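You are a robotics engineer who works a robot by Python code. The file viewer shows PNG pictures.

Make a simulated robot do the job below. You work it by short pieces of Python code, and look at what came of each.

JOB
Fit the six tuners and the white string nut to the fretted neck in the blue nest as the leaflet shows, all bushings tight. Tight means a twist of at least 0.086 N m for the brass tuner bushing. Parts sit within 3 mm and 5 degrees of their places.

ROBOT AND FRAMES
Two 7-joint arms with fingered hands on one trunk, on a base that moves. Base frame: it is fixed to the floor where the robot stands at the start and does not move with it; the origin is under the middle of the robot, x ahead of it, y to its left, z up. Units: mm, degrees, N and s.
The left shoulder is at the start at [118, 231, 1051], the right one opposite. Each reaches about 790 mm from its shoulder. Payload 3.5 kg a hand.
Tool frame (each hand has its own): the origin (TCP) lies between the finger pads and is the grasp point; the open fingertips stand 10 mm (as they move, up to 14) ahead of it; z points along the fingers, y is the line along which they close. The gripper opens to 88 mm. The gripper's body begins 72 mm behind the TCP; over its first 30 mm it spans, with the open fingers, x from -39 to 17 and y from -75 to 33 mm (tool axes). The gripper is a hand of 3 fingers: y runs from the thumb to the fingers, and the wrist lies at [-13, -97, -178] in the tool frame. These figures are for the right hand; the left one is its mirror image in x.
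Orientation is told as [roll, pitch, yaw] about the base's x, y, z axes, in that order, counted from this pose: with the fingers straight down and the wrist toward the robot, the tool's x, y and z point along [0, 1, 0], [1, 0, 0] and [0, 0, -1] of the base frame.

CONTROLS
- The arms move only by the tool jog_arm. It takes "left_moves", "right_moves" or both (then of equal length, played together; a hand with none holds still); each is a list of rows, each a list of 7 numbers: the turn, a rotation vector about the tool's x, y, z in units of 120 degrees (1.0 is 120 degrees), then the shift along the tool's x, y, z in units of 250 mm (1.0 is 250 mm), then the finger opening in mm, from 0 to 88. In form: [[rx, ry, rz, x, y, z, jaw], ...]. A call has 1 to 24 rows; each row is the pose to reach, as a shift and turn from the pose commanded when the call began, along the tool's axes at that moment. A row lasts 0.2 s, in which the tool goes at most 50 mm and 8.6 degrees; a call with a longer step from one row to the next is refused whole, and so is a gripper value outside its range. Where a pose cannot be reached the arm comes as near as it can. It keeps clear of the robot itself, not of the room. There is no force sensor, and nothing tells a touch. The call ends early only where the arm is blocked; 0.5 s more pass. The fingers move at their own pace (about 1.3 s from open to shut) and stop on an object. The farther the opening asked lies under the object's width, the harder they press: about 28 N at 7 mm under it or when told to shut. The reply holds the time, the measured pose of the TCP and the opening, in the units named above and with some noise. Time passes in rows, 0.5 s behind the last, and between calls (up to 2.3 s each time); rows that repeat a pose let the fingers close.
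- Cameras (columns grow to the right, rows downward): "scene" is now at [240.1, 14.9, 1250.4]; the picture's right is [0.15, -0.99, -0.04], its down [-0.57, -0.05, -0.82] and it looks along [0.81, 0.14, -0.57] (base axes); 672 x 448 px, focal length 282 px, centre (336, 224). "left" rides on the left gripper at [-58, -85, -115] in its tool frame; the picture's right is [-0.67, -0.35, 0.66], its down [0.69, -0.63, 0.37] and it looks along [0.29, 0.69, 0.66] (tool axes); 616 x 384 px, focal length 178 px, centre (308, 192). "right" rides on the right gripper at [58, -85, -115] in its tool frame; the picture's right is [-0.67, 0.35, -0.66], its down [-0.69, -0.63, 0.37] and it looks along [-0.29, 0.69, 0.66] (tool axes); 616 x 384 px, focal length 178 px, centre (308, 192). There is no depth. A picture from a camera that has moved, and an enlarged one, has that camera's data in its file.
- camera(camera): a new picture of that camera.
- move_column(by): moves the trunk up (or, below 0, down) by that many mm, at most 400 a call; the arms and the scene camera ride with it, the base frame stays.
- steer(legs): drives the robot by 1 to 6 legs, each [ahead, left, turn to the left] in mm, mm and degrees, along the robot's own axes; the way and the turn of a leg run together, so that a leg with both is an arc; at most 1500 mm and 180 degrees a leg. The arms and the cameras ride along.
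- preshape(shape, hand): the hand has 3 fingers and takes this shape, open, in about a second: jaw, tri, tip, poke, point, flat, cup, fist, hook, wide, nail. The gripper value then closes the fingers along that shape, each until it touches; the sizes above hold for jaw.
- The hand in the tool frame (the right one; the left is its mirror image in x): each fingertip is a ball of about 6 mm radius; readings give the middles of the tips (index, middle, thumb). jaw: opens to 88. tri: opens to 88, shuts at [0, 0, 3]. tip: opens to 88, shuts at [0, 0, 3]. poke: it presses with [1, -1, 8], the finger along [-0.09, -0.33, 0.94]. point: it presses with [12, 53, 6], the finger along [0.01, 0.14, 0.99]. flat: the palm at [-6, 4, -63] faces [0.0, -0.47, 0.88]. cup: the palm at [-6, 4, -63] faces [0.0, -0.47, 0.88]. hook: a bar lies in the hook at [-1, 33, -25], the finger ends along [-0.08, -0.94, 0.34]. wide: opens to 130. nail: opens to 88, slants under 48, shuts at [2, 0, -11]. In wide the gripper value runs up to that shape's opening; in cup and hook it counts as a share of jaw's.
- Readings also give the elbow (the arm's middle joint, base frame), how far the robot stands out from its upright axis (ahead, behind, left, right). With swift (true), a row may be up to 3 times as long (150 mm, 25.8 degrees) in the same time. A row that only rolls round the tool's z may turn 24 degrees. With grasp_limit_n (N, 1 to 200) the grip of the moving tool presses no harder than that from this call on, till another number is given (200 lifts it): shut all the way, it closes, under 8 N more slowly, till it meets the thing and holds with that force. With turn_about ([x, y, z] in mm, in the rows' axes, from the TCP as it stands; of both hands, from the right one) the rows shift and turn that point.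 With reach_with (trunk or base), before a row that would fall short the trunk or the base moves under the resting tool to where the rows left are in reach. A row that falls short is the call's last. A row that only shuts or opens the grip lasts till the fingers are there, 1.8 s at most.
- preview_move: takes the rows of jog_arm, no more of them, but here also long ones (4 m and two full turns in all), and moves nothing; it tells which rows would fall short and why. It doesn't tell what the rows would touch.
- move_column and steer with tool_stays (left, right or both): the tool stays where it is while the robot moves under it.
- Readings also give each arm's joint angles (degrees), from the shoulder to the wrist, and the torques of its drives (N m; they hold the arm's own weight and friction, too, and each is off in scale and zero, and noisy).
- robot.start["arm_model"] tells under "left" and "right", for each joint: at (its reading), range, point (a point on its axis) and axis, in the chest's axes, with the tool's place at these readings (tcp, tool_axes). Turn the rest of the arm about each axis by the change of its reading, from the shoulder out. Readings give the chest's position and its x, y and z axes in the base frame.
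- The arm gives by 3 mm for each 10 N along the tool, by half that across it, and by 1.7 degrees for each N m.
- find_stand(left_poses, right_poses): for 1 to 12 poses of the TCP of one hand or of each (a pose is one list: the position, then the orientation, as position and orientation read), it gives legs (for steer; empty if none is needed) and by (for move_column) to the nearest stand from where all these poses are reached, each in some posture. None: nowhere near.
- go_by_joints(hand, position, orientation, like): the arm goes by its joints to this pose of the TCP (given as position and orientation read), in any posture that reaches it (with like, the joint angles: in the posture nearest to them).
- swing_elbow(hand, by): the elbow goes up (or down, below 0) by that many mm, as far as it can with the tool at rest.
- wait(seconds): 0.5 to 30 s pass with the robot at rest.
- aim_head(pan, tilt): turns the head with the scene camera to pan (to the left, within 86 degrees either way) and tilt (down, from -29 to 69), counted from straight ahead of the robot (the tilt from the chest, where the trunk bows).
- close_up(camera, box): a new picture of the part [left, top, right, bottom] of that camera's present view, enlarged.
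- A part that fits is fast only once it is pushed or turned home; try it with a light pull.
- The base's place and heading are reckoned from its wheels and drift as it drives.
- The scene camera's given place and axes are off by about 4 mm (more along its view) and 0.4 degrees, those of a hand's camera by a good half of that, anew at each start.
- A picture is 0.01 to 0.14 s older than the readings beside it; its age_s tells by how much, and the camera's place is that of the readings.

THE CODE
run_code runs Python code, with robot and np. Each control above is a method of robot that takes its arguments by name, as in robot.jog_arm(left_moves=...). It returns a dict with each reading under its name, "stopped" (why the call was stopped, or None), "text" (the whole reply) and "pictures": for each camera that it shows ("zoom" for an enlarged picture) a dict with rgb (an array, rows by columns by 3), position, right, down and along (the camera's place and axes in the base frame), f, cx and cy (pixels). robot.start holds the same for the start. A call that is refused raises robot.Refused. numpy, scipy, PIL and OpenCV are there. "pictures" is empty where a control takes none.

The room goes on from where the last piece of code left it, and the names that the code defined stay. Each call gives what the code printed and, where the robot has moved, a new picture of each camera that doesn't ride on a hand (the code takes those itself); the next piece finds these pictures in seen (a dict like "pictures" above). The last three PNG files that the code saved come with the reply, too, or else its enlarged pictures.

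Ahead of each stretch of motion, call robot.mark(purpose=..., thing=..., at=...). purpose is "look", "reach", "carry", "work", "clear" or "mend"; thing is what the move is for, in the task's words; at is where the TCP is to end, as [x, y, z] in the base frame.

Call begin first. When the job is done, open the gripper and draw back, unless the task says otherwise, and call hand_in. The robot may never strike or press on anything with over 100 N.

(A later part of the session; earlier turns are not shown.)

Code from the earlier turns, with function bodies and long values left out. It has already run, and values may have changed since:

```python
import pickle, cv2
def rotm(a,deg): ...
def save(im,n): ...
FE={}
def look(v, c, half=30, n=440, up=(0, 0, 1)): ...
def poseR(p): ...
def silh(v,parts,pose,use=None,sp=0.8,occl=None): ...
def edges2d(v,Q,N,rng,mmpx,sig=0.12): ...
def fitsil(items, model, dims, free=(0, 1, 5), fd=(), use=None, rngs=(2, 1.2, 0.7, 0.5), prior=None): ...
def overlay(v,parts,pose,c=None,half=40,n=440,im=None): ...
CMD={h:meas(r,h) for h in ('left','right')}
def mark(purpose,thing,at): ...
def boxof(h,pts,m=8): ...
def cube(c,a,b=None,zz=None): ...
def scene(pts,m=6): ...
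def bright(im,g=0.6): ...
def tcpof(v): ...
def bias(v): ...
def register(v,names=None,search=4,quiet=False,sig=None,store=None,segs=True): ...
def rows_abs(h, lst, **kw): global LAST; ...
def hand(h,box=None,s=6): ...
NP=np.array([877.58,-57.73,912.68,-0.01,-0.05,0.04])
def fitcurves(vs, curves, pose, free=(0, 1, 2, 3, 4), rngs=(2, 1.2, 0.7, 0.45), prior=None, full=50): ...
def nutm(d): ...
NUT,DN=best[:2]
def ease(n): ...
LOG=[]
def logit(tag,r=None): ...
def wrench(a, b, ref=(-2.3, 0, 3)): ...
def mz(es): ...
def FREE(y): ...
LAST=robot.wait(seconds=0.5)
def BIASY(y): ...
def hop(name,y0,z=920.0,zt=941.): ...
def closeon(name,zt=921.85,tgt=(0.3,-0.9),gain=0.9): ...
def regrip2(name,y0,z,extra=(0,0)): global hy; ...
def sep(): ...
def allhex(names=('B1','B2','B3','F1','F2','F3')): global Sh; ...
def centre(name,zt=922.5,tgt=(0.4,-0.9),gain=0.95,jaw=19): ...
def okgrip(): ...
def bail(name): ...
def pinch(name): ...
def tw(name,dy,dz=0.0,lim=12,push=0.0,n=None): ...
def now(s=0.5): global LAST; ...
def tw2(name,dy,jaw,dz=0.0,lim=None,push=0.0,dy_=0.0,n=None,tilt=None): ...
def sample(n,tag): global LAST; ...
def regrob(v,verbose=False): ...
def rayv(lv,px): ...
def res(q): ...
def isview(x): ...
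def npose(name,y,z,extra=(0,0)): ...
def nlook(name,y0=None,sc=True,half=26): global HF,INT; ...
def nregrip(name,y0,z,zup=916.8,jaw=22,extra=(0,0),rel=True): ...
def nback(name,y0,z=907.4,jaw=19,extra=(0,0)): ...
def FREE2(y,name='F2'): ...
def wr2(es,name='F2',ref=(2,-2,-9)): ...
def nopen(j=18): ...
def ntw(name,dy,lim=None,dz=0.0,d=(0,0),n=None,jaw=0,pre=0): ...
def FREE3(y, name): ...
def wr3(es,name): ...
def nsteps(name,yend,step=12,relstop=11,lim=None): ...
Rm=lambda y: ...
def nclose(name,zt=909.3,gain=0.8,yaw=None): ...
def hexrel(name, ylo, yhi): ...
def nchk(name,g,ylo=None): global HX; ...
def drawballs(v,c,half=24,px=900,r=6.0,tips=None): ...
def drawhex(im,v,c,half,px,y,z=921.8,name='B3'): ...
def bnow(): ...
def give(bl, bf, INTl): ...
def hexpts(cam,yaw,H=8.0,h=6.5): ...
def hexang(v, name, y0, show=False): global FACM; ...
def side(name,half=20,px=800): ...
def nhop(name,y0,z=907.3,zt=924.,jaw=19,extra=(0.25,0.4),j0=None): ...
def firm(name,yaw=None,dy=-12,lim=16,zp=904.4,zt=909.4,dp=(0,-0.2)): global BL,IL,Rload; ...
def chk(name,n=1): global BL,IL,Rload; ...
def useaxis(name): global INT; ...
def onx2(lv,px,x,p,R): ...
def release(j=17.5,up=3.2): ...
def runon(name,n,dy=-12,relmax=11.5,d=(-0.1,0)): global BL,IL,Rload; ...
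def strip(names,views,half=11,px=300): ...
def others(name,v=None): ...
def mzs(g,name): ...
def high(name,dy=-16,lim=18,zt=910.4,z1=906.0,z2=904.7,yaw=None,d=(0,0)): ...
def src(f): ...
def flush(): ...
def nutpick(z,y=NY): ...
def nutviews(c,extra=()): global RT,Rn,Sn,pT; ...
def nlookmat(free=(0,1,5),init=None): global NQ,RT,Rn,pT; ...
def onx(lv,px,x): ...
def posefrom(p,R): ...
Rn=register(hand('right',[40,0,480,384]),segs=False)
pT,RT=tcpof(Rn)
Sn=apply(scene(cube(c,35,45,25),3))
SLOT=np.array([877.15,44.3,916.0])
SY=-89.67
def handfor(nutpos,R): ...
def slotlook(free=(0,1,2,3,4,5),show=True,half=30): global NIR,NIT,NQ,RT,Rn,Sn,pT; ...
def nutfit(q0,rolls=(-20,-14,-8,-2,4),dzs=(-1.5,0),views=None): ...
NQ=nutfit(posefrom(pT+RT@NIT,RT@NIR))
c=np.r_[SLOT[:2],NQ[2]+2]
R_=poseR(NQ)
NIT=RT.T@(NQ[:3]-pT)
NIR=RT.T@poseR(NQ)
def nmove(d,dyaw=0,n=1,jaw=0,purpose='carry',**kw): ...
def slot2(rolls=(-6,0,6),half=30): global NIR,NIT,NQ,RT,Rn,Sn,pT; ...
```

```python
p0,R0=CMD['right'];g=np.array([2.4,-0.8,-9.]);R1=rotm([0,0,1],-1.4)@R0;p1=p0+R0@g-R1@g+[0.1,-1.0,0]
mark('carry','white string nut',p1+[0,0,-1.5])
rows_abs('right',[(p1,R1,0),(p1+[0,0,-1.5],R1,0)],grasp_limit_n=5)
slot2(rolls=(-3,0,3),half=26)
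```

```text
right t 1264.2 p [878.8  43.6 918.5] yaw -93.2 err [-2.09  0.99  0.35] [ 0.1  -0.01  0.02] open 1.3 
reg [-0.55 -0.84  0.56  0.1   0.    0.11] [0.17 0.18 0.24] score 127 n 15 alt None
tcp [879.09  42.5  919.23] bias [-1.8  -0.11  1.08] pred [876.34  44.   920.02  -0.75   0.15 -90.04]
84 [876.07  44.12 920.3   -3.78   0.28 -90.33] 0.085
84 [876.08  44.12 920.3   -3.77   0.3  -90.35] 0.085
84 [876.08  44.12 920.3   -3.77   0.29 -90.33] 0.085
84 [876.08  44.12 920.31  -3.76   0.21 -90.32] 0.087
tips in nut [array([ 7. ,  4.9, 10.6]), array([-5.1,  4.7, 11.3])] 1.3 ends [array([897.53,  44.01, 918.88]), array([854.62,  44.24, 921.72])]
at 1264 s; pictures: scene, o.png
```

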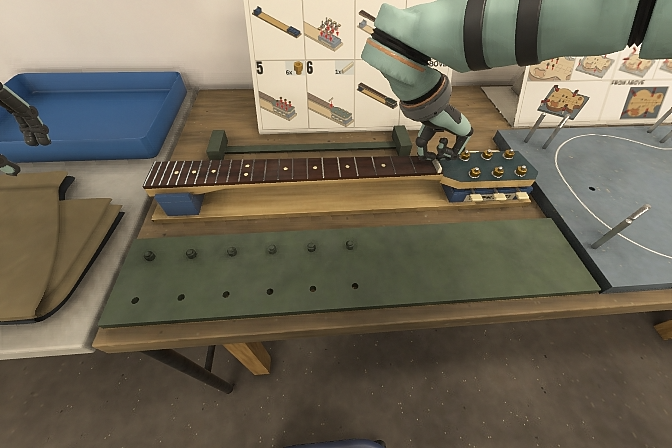

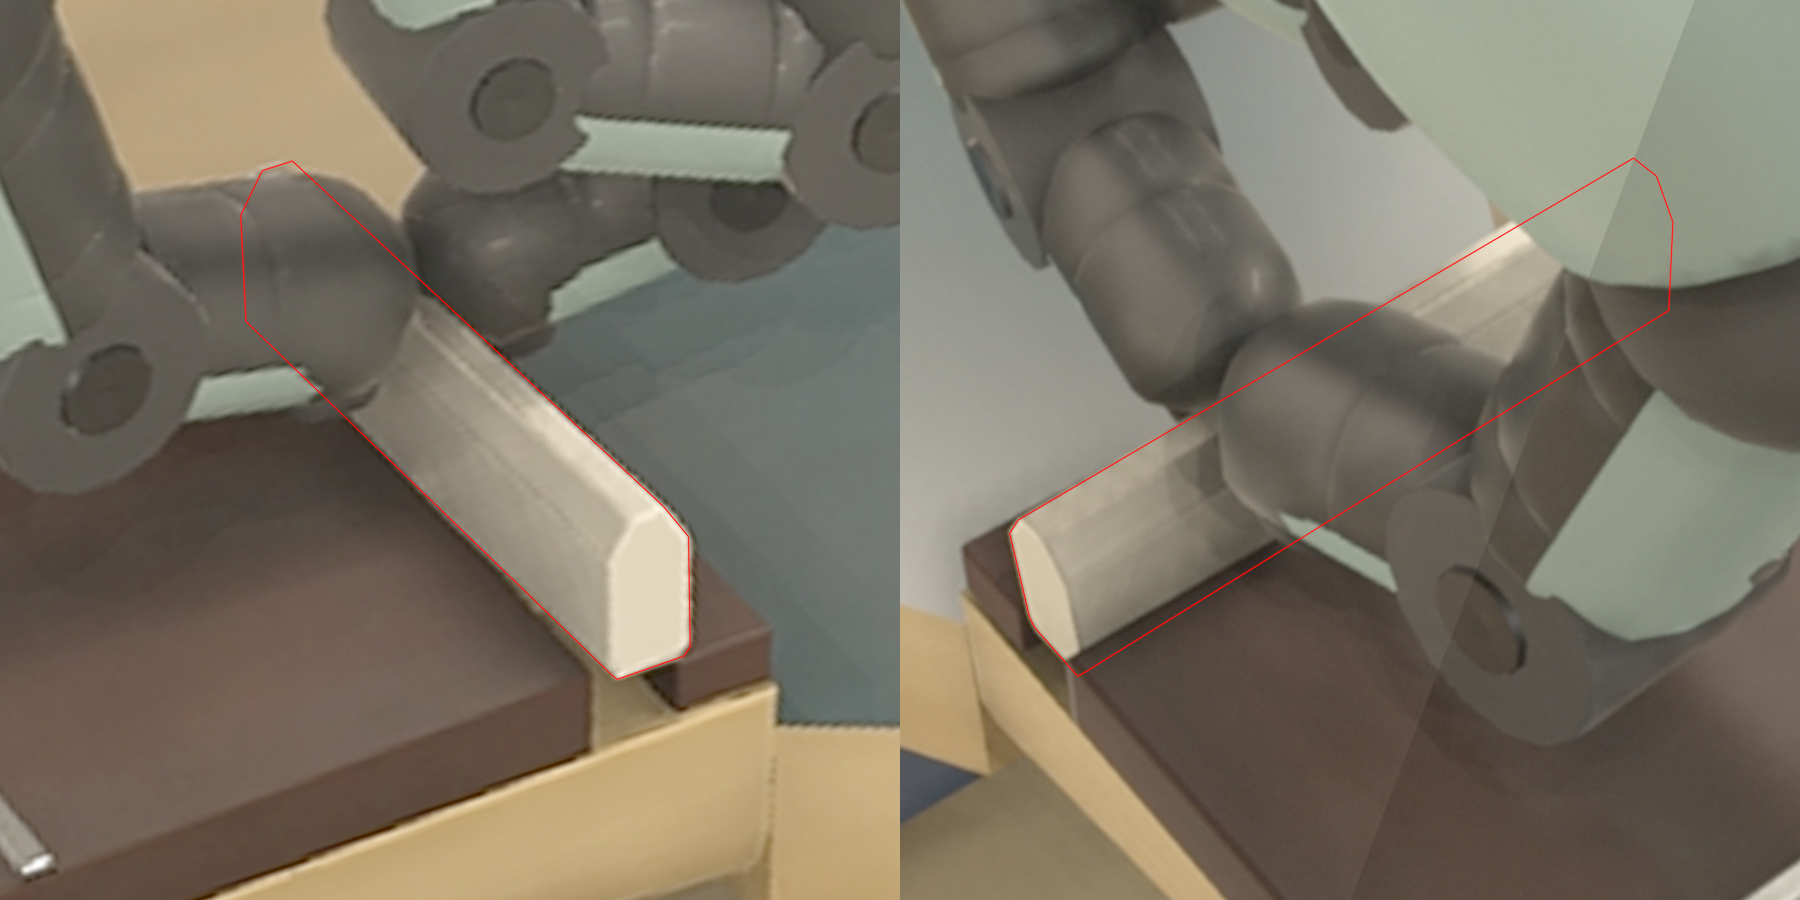

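```python
p0,R0=CMD['right'];R1=rotm([0,0,1],0.5)@R0;p1=p0+R0@g-R1@g+[0.7,0.25,-0.4]
mark('carry','white string nut',p1+[0,0,-4.2])
rows_abs('right',[(p1,R1,0),(p1+[0,0,-1.6],R1,0),(p1+[0,0,-3.2],R1,0),(p1+[0,0,-4.2],R1,0)],grasp_limit_n=5)
print(LAST['right_joint torques'])
slot2(rolls=(-1,2,4),half=26)
```

```text
right t 1265.5 p [880.16  43.97 913.6 ] yaw -92.7 err [-1.44  1.12  0.05] [0.2  0.09 0.02] open 1.3 
[16.91, 1.61, 5.09, -3.43, -0.28, 0.07, -0.01]
reg [-0.49 -1.28  1.25  0.03 -0.01  0.1 ] [0.17 0.21 0.26] score 123 n 11 alt (94, array([-0.5, -0. ,  1.2]))
tcp [880.42  42.7  915.25] bias [-1.18 -0.14  1.7 ] pred [877.39  44.3  916.33  -3.86   0.31 -89.84]
69 [876.8   42.38 918.73  -6.84 -24.13 -91.42] 0.101
66 [877.83  44.15 916.38  -0.31  -1.04 -89.9 ] 0.076
66 [877.83  44.15 916.38  -0.28  -1.04 -89.89] 0.074
65 [877.59  44.05 916.15  -1.31  -0.51 -90.66] 0.079
tips in nut [array([7.7, 5.7, 5.8]), array([-3. ,  4.5, 11.3])] 1.3 ends [array([898.11,  40.81, 916.39]), array([855.48,  43.96, 921.07])]
at 1265 s; pictures: scene, o.png
```

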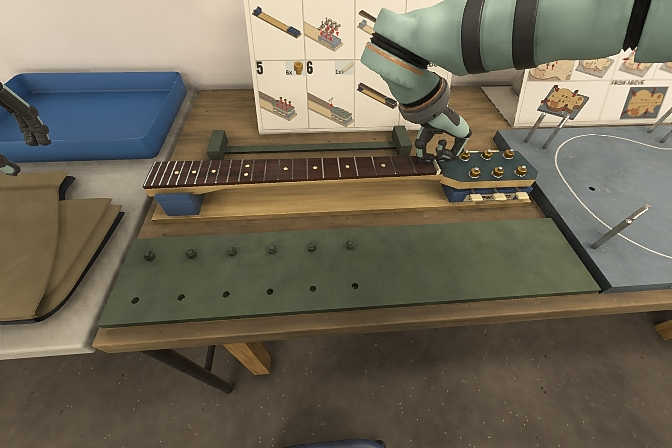

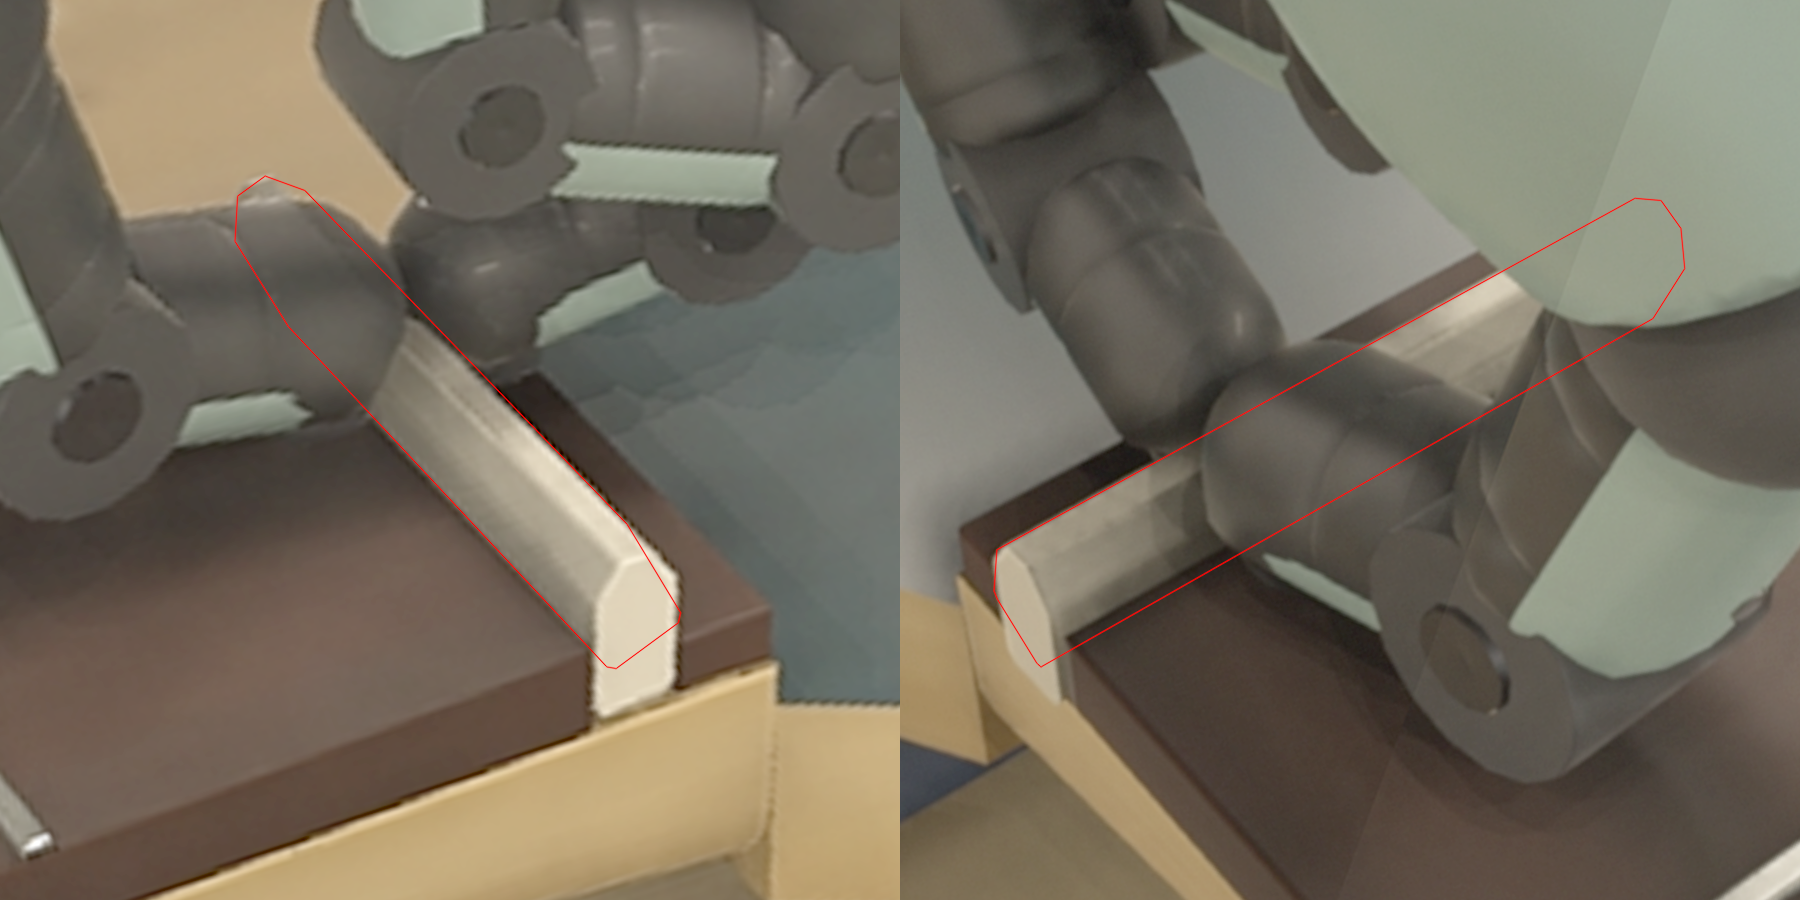

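```python
NQ=np.array([877.83,44.15,916.38,-0.3,-1.0,-89.9]);NIT=RT.T@(NQ[:3]-pT);NIR=RT.T@poseR(NQ);logit('nut free')
def endc(v,pose):
    # outline of the end face that this view sees, plus the upper long silhouette edge
    W,H,L,c,cz=DN['W']/2,DN['H'],DN['L']/2,DN['c'],DN['cz'];e=poseR(pose).T@(v['position']-pose[:3]);y=L*np.sign(e[1])
    pr=[(W,0.6),(W,H-cz),(W-c,H),(-(W-c),H),(-W,H-cz),(-W,0.6),(-W+0.4,0),(W-0.4,0)];P=[];T=[]
    for i in (0,1,2,3,4,6):
        a=np.array([pr[i][0],y,pr[i][1]]);b=np.array([pr[i+1][0],y,pr[i+1][1]]);n=max(3,int(np.linalg.norm(b-a)/0.35));t=np.linspace(0.12,0.88,n)[:,None]
        P.append(a+(b-a)*t);T.append(np.repeat(((b-a)/np.linalg.norm(b-a))[None],n,0))
    return np.concatenate(P),np.concatenate(T)
def slot3(half=26):
    global Rn,Sn,pT,RT,NQ
    Rn=regrob(hand('right',boxof('right',cube(NP[:3]+[0,5,0],40,85,0.1)+cube(SLOT+[0,0,8],32,25,14),3)));pT,RT=tcpof(Rn)
    Sn=register(scene(cube(NP[:3]+[0,5,5],45,85,22)+cube(FE['d7'][1],6)+cube(FE['d6'][1],6)+cube(SLOT+[0,0,8],32,25,16),3),quiet=True)
    out=[]
    for dz in (-0.5,0,0.7,1.5):
        q=NQ.copy();q[1]=44.25;q[2]=916.0+dz;q[3:]=[0,0,SY]
        q,sc=fitcurves([Sn,Rn],endc,q,free=(0,2,3),rngs=(1.0,0.7,0.45),full=30);out.append((sum(sc),q,sc))
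    _,NQ,sc=max(out,key=lambda x:x[0]);R_=poseR(NQ)
    print('tcp',pT.round(2),'bias',bias(Rn)[0].round(2),'nut',NQ.round(2),sc,'ends z',[(NQ[:3]+R_@[0,s*21.5,0])[2].round(2) for s in (1,-1)],LAST['right_opening'],LAST['right_fingertips'][::2])
    save(np.hstack([bright(look(v,SLOT+[0,0,5],half,900)['rgb'],0.6) for v in (Sn,Rn)]),'o.png')
for v in (Sn,Rn): print(fitcurves([v],endc,np.r_[877.8,44.25,916.3,0,0,SY],free=(0,2),rngs=(1.0,0.7,0.45),full=30))
NV=[(Sn,Rn)]
p0,R0=CMD['right'];p1=p0+[-0.6,0.1,0]
mark('work','white string nut',p1+[0,0,-6])
rows_abs('right',[(p1+[0,0,-0.3],R0,0),(p1+[0,0,-2],R0,0),(p1+[0,0,-4],R0,0),(p1+[0,0,-6],R0,0)],grasp_limit_n=5);logit('nut press')
print(wrench(LOG[-1:],LOG[-2:-1],ref=(2,-1,-8))[0].round(2))
slot3();NV.append((Sn,Rn))
```

```text
(array([878.02077165,  44.25      , 916.35498825,   0.        ,   0.        , -89.67      ]), [0.97])
(array([877.84322158,  44.25      , 916.27072339,   0.        ,   0.        , -89.67      ]), [1.0])
right t 1266.7 p [878.8  43.6 912.4] yaw -92.7 err [-2.19  0.66  4.85] [ 0.2  -0.01  0.02] open 2.3 
[ 0.88 -3.11 12.62  0.    0.    0.04]
moved during pictures [0.28 0.15 0.  ]
reg [-0.45 -0.97  0.83  0.07 -0.    0.12] [0.16 0.2  0.27] score 126 n 15 alt None
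tcp [879.35  43.1  913.01] bias [-1.64  0.16  5.46] nut [876.68  44.25 916.01   0.91   0.   -89.67] [0.64, 0.67] ends z [916.35, 915.67] 2.3 [[4.0, 4.8, -10.7], [2.5, -6.0, -13.3]]
at 1271 s; pictures: scene, o.png
```

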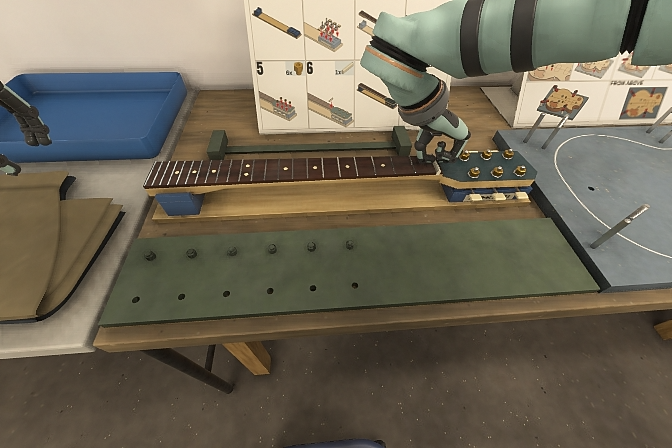

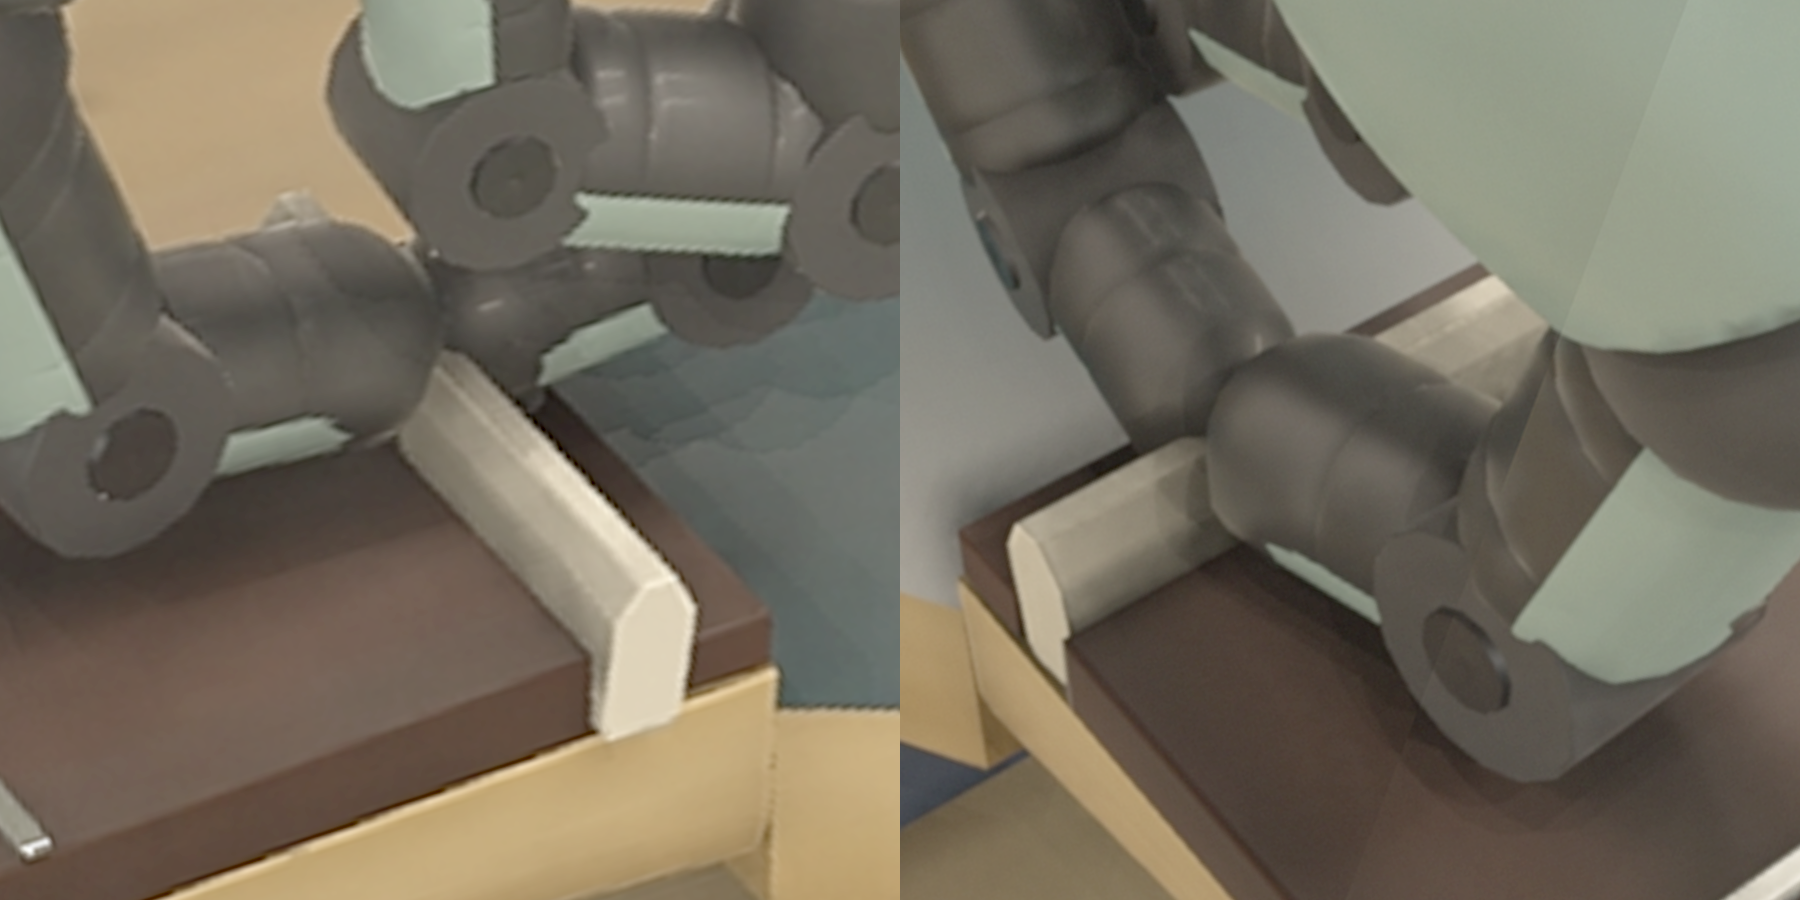

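```python
p0,R0=CMD['right'];p1=p0.copy();p1[2]=916.2;p1[0]+=0.3
mark('work','white string nut',p1)
rows_abs('right',[(p0+[0,0,3.5],R0,0),(p1-[0,0,2.4],R0,0),(p1,R0,0)],grasp_limit_n=5);logit('nut pull')
print(wrench(LOG[-1:],LOG[-3:-2],ref=(2,-1,-8))[0].round(2))
slot3();NV.append((Sn,Rn));others('none',Sn)
```

```text
right t 1272.3 p [880.65  44.06 917.7 ] yaw -92.7 err [-0.64  1.12  1.5 ] [0.2  0.09 0.02] open 0.4 
[-0.61  0.71 -1.37  0.   -0.   -0.02]
reg [-0.91 -0.87  0.2  -0.02  0.03  0.09] [0.17 0.2  0.25] score 125 n 2 alt (120, array([-1.2, -1.3,  0.5]))
tcp [880.13  43.16 917.92] bias [-1.17  0.22  1.72] nut [876.34  44.25 915.94  -6.9    0.   -89.67] [0.63, 0.64] ends z [913.36, 918.52] 0.4 [[3.7, 4.0, -11.0], [2.4, -5.5, -11.5]]
   others {'B3': (-103.0, 869), 'B2': (-148.5, 788), 'B1': (-211.3, 849), 'F3': (-183.5, 910), 'F2': (-173.5, 876), 'F1': (-93.0, 897)}
at 1272 s; pictures: scene, o.png
```

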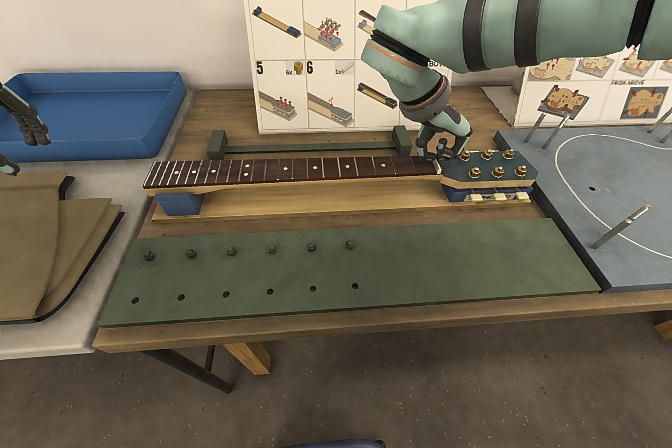

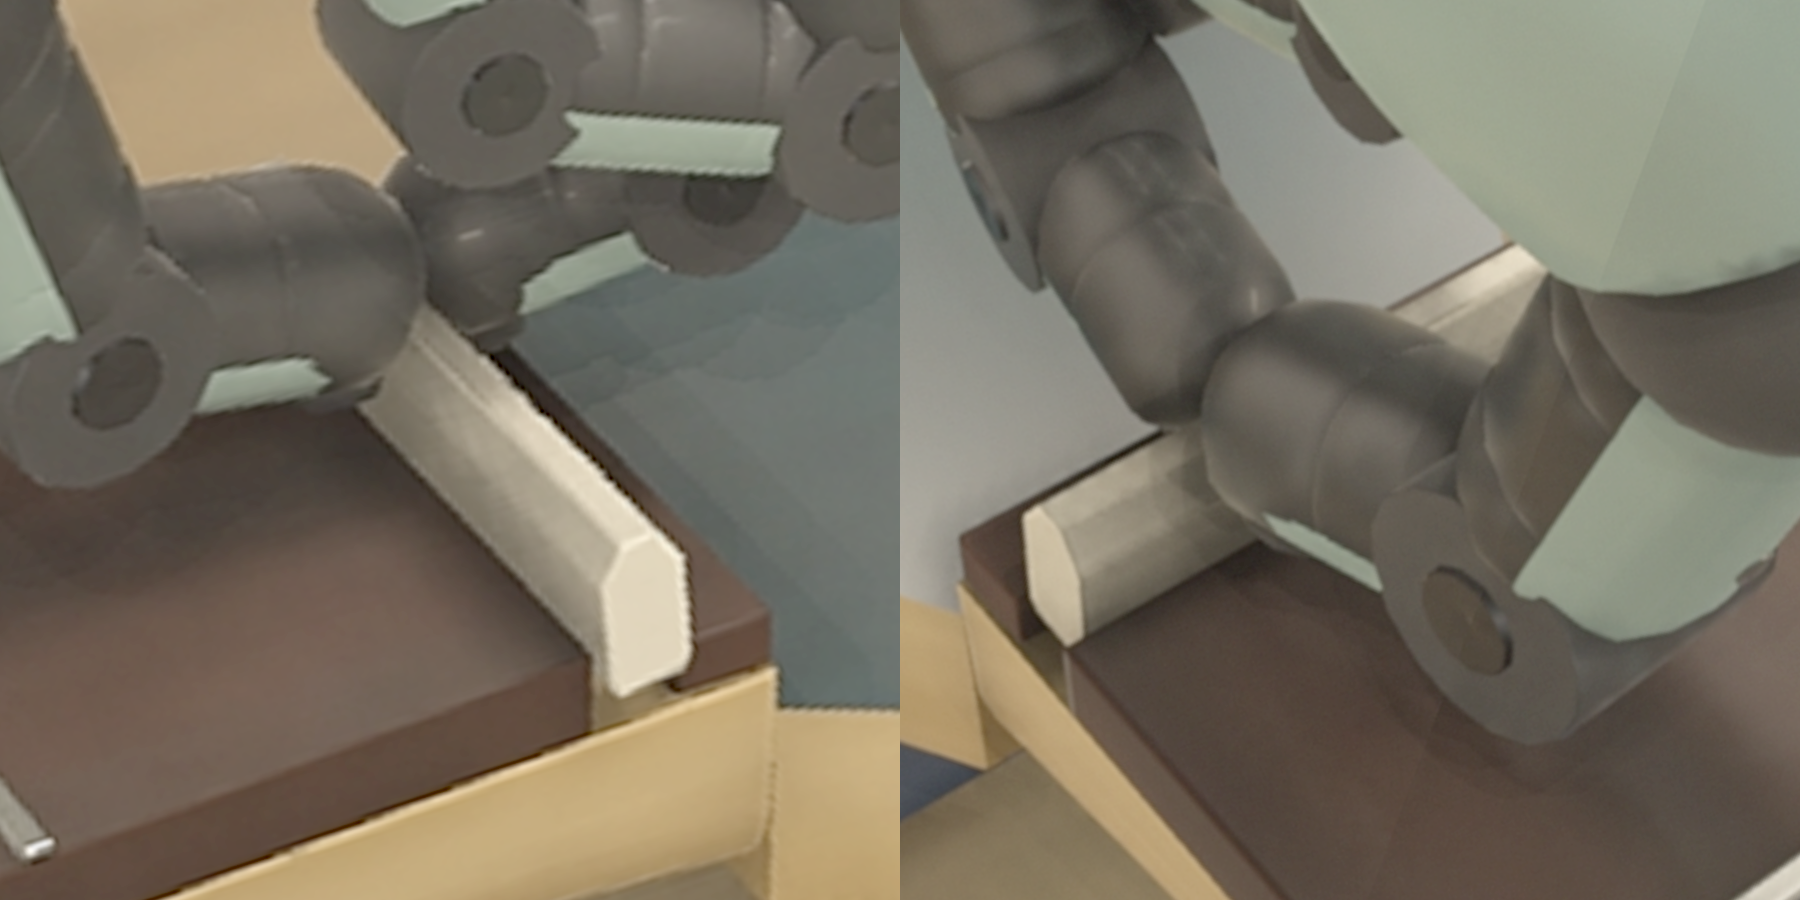

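```python
a=robot.close_up(camera='scene',box=[302,55,362,132])['pictures']['zoom']['rgb']
b=robot.close_up(camera='scene',box=[250,0,362,132])['pictures']['zoom']['rgb']
print(a.shape,b.shape)
h=1000;f=lambda im:cv2.resize(im,(int(im.shape[1]*h/im.shape[0]),h),interpolation=cv2.INTER_CUBIC)
save(np.hstack([f(a),f(b)]),'o.png')
```

```text
(448, 672, 3) (448, 672, 3)
at 1272 s; pictures: none, as the robot has not moved
```

```python
save(np.vstack([cv2.resize(a,(1344,896),interpolation=cv2.INTER_CUBIC),cv2.resize(b,(1344,896),interpolation=cv2.INTER_CUBIC)]),'o.png')
```

```text
at 1272 s; pictures: o.png
```

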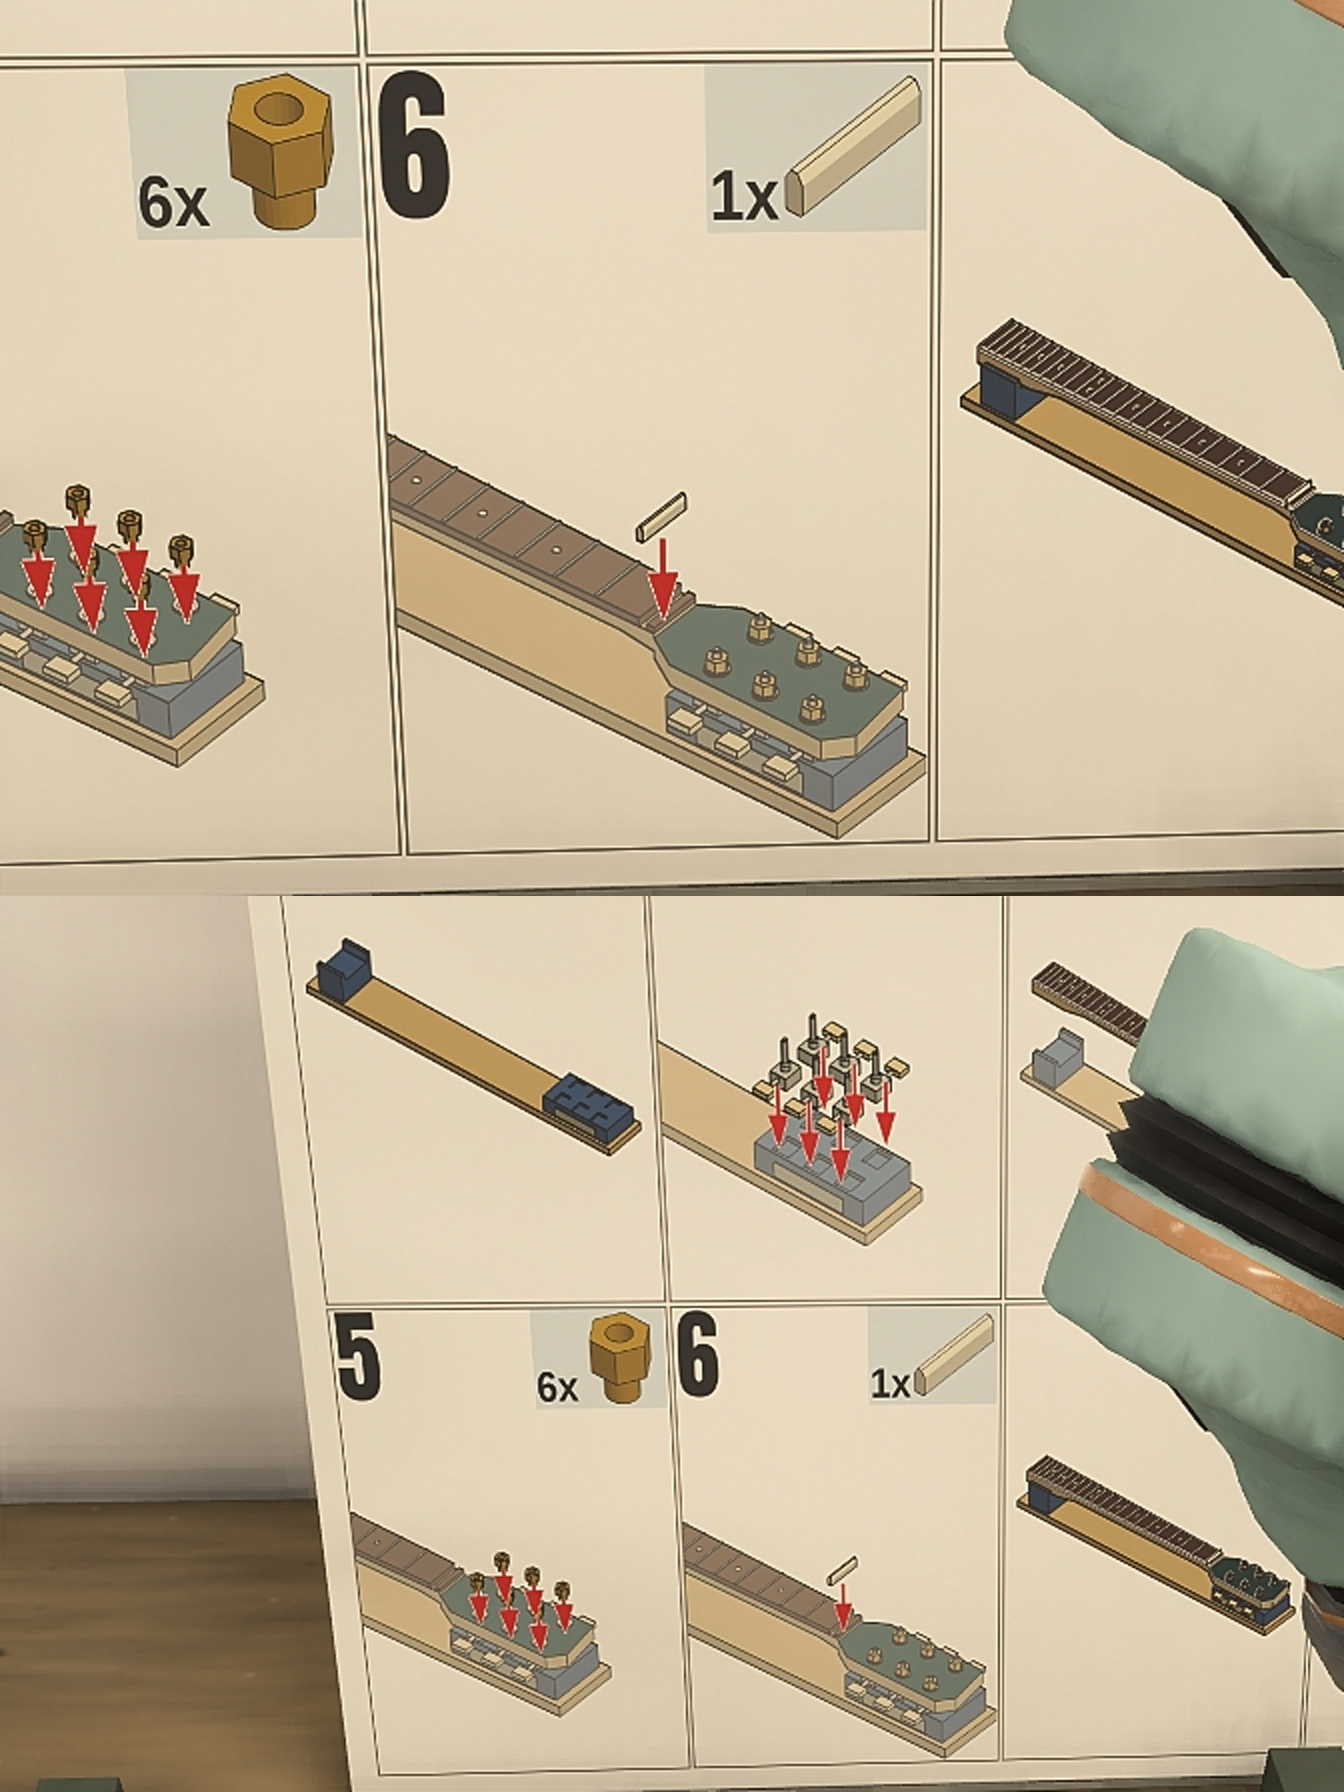

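```python
def endfit(views,q0,zs,free=(0,1,2,3,4,5),sig=(1.5,0.35,3,4,3,0.7)):
    out=[];fr=list(free)
    for z in zs:
        for du in (-0.8,0.8):
            q=np.array(q0,float);q[2]=z;q[0]+=du;qq=q.copy()
            q,sc=fitcurves(views,endc,q,free=free,rngs=(1.2,0.8,0.5,0.4),full=30,prior=lambda p:((p-qq)/np.array(sig))[fr]*0.12);out.append((sum(sc),q,sc))
    out.sort(key=lambda x:-x[0]);q=out[0][1];R_=poseR(q)
    print('nut',q.round(2),out[0][2],'far/near ends',[(q[:3]+R_@[0,s*21.5,0]).round(2) for s in (1,-1)]);return q
NQ=endfit([Sn,Rn],[877,44.25,919,0,0,SY],(918,919,920));R_=poseR(NQ)
print('tips in nut',[(R_.T@(pT+RT@np.array(t)-NQ[:3])).round(1) for t in LAST['right_fingertips'][::2]])
for S_,R2 in NV[:2]: endfit([S_,R2],[877,44.25,916,0,0,SY],(915.7,916.5),sig=(1.5,0.35,3,4,8,0.7))
save(np.hstack([bright(overlay(v,nutm(DN),NQ,c=SLOT+[0,0,6],half=26,n=900),0.6) for v in (Sn,Rn)]),'o.png')
```

```text
nut [875.93  44.27 919.41  -0.77  -4.82 -89.93] [1.0, 0.94] far/near ends [array([897.43,  44.27, 919.12]), array([854.43,  44.26, 919.7 ])]
tips in nut [array([6.1, 7.6, 9.1]), array([-3.4,  6.7, 10.4])]
nut [877.87  44.36 916.43  -0.16   0.18 -89.64] [1.0, 1.0] far/near ends [array([899.37,  44.5 , 916.37]), array([856.37,  44.23, 916.49])]
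nut [876.46  44.44 915.99   0.26   5.72 -90.36] [0.99, 0.81] far/near ends [array([897.96,  44.3 , 916.09]), array([854.96,  44.59, 915.9 ])]
at 1272 s; pictures: o.png
```

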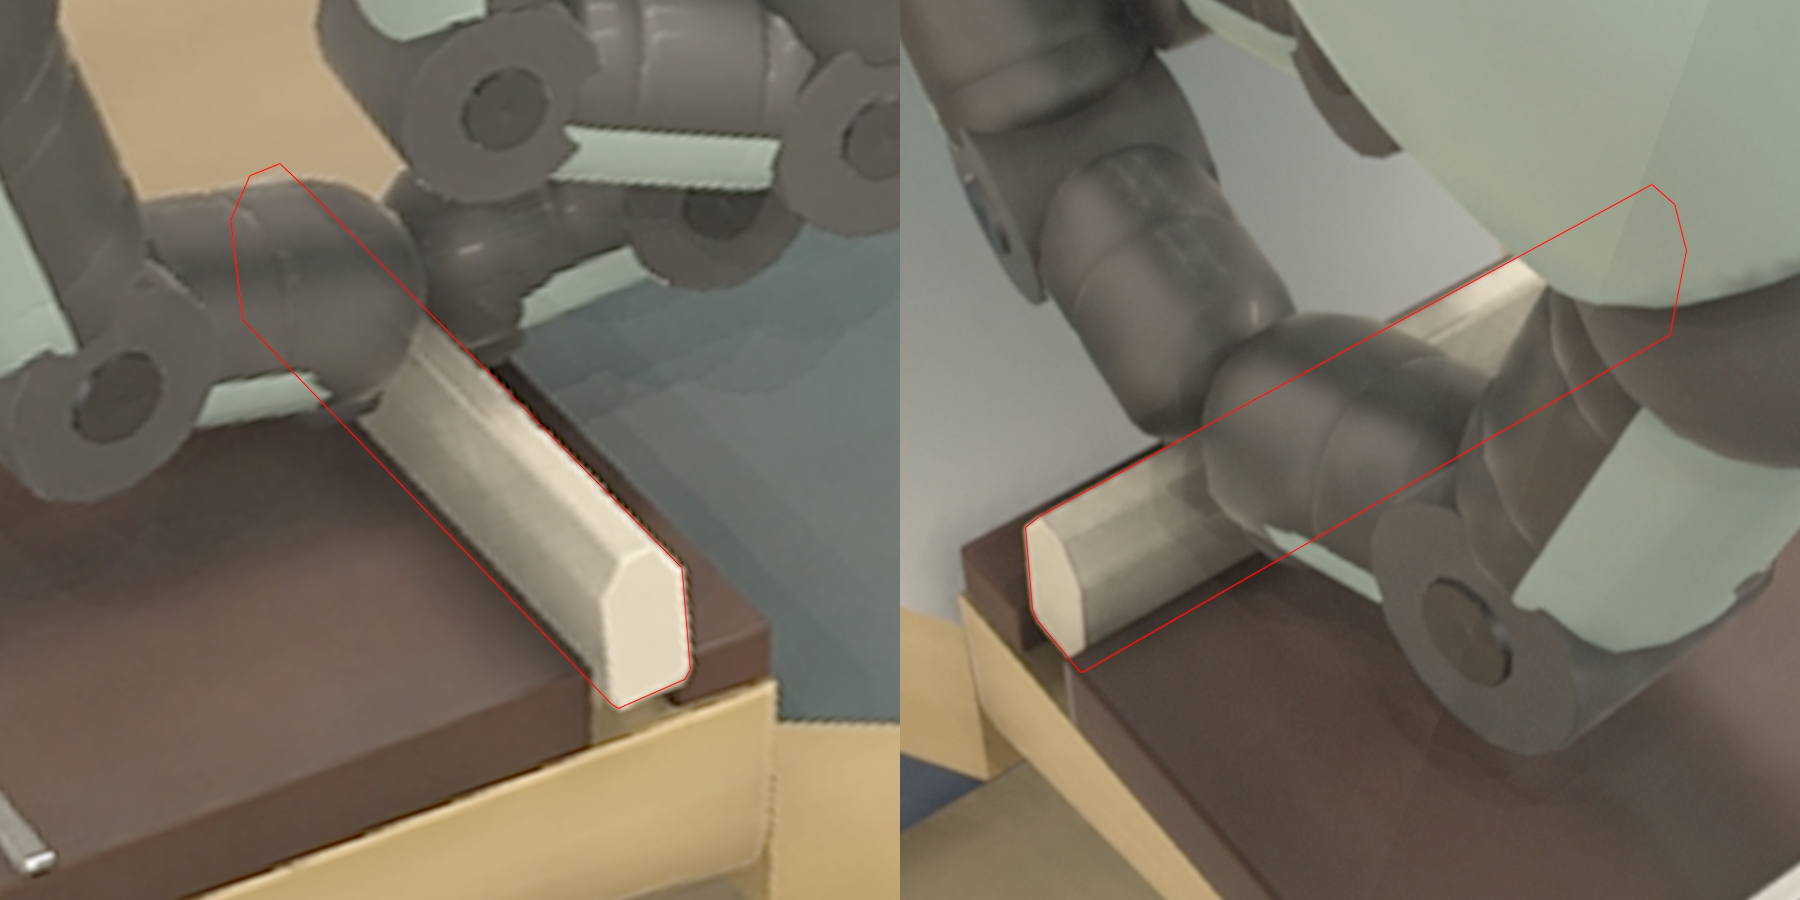

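```python
def nutmove(d,droll=0,dyaw=0):
    p0,R0=CMD['right'];gq=RT.T@(NQ[:3]-pT);R1=rotm([0,0,1],dyaw)@rotm([1,0,0],droll)@R0
    return p0+R0@gq-R1@gq+np.array(d),R1
p0,R0=CMD['right'];pa,Ra=nutmove([0.5,0,2.2],1.5,0.1);pb,Rb=nutmove([1.1,0,4.6],4.0,0.25)
mark('work','white string nut',pb)
rows_abs('right',[(pa,Ra,0),(pb,Rb,0)],grasp_limit_n=5)
def views():
    global Rn,Sn,pT,RT
    Rn=regrob(hand('right',boxof('right',cube(NP[:3]+[0,5,0],40,85,0.1)+cube(SLOT+[0,0,8],32,25,14),3)));pT,RT=tcpof(Rn)
    Sn=register(scene(cube(NP[:3]+[0,5,5],45,85,22)+cube(FE['d7'][1],6)+cube(FE['d6'][1],6)+cube(SLOT+[0,0,8],32,25,16),3),quiet=True)
    print('tcp',pT.round(2),'bias',bias(Rn)[0].round(2),LAST['right_opening'],LAST['right_fingertips'][::2])
def shown(ov=True):
    save(np.hstack([bright(overlay(v,nutm(DN) if ov else [],NQ,c=SLOT+[0,0,6],half=26,n=900),0.6) for v in (Sn,Rn)]),'o.png')
NIT=RT.T@(NQ[:3]-pT);NIR=RT.T@poseR(NQ);views();q0=posefrom(pT+RT@NIT,RT@NIR);print('pred',q0.round(2))
NQ=endfit([Sn,Rn],q0,(q0[2]-0.6,q0[2]+0.4),sig=(1.5,0.5,2,5,5,1.0));shown()
```

```text
right t 1273.1 p [881.19  42.84 922.3 ] yaw -92.6 err [-1.21 -0.23  1.57] [-0.08  0.32 -0.1 ] open 0.1 
reg [-0.89 -0.92 -0.32  0.02  0.01  0.09] [0.17 0.18 0.25] score 122 n 15 alt None
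tcp [880.45  41.79 922.41] bias [-1.95 -1.27  1.68] 0.1 [[2.8, 4.3, -10.4], [2.1, -7.5, -12.0]]
pred [876.26  42.79 923.98  -0.98  -1.07 -89.81]
nut [875.76  44.17 923.71  -4.51   0.23 -92.51] [0.99, 0.99] far/near ends [array([897.17,  43.24, 922.02]), array([854.34,  45.11, 925.4 ])]
at 1273 s; pictures: scene, o.png
```

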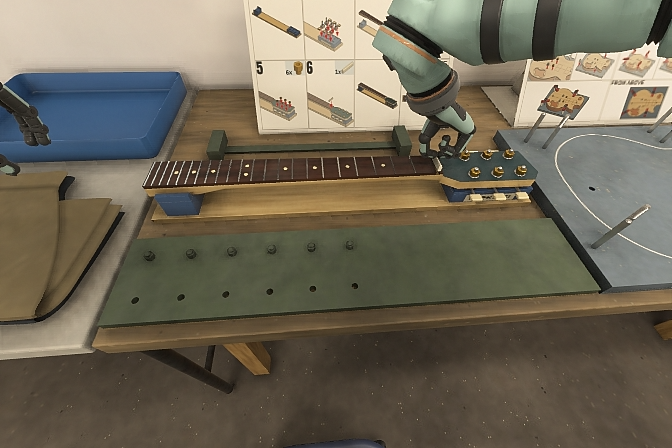

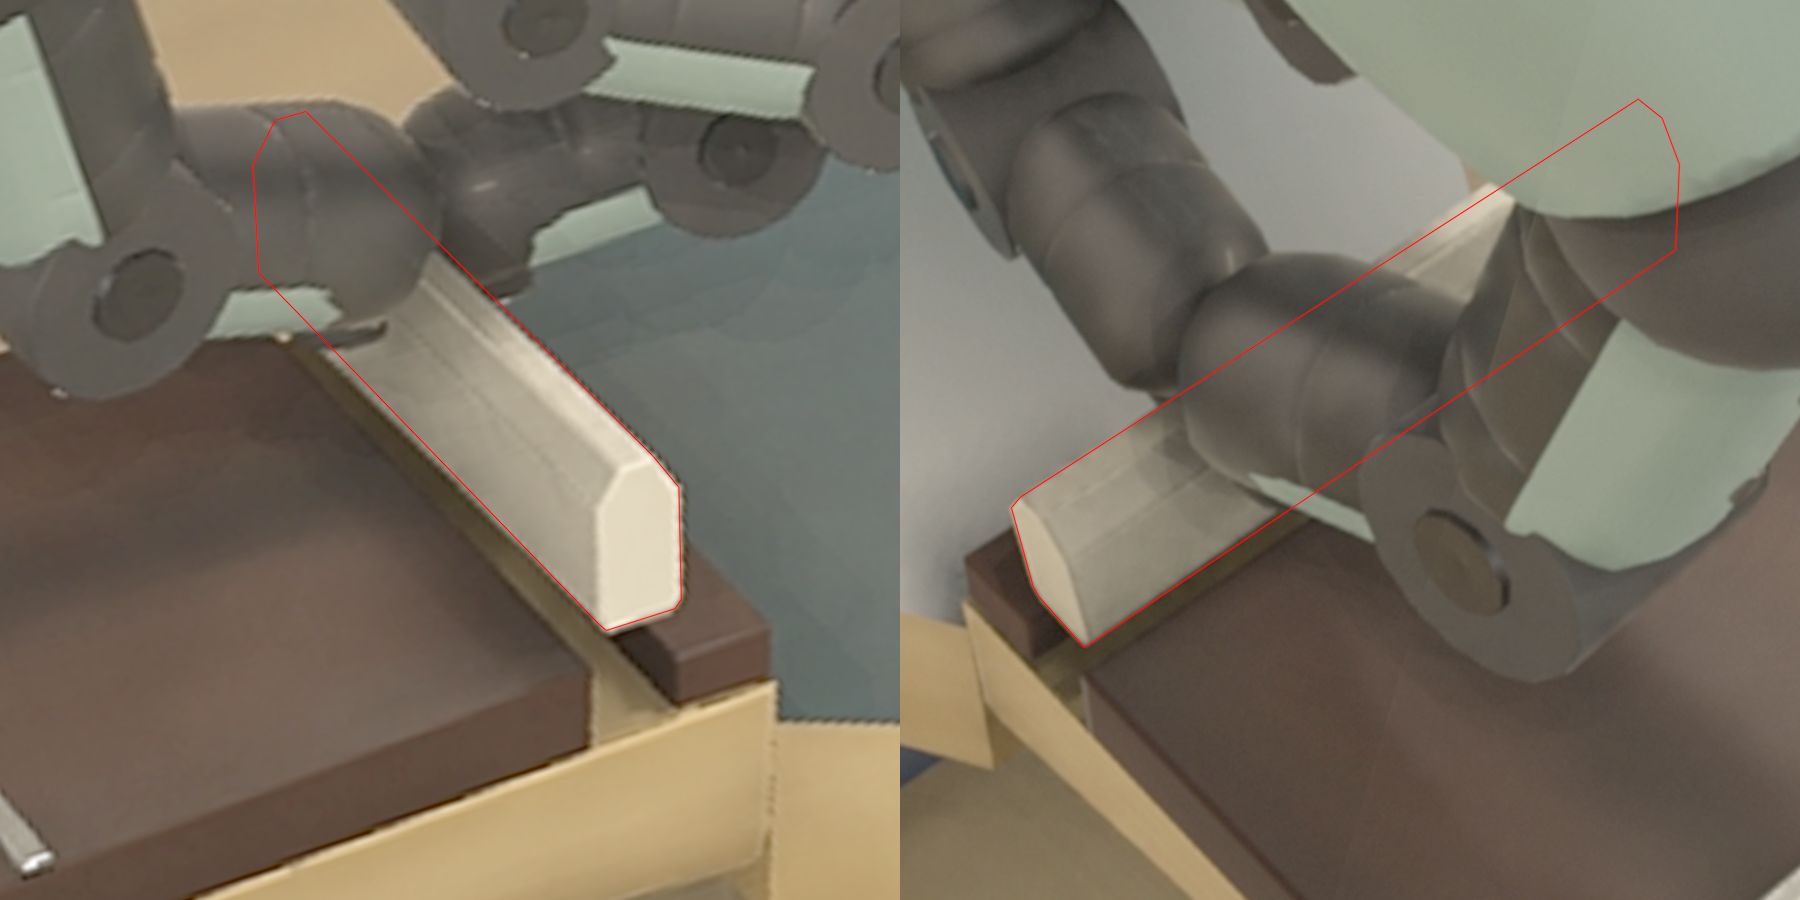

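```python
pa,Ra=nutmove([1.1,0.0,0],0,2.6)
mark('carry','white string nut',pa+[0,0,-3.6])
rows_abs('right',[(pa,Ra,0),(pa+[0,0,-1.8],Ra,0),(pa+[0,0,-3.6],Ra,0)],grasp_limit_n=5)
NIT=RT.T@(NQ[:3]-pT);NIR=RT.T@poseR(NQ);views();q0=posefrom(pT+RT@NIT,RT@NIR);print('pred',q0.round(2))
NQ=endfit([Sn,Rn],q0,(q0[2]-0.6,q0[2]+0.4),sig=(1.5,0.5,2,5,5,1.0));shown()
```

```text
right t 1273.9 p [881.4   42.78 918.8 ] yaw -90.1 err [-2.2  -0.5   1.67] [-0.1   0.31 -0.2 ] open 0.1 
reg [-0.7  -0.51  0.47  0.05 -0.01  0.07] [0.2  0.26 0.3 ] score 110 n 15 alt None
tcp [881.49  42.34 918.89] bias [-2.12 -0.95  1.76] 0.1 [[2.8, 4.3, -10.4], [2.1, -7.5, -12.0]]
pred [876.69  44.51 920.19  -4.49   0.26 -90.03]
nut [876.46  44.12 920.08  -6.13  -0.98 -89.45] [0.97, 0.91] far/near ends [array([897.83,  44.29, 917.78]), array([855.08,  43.96, 922.37])]
at 1274 s; pictures: scene, o.png
```

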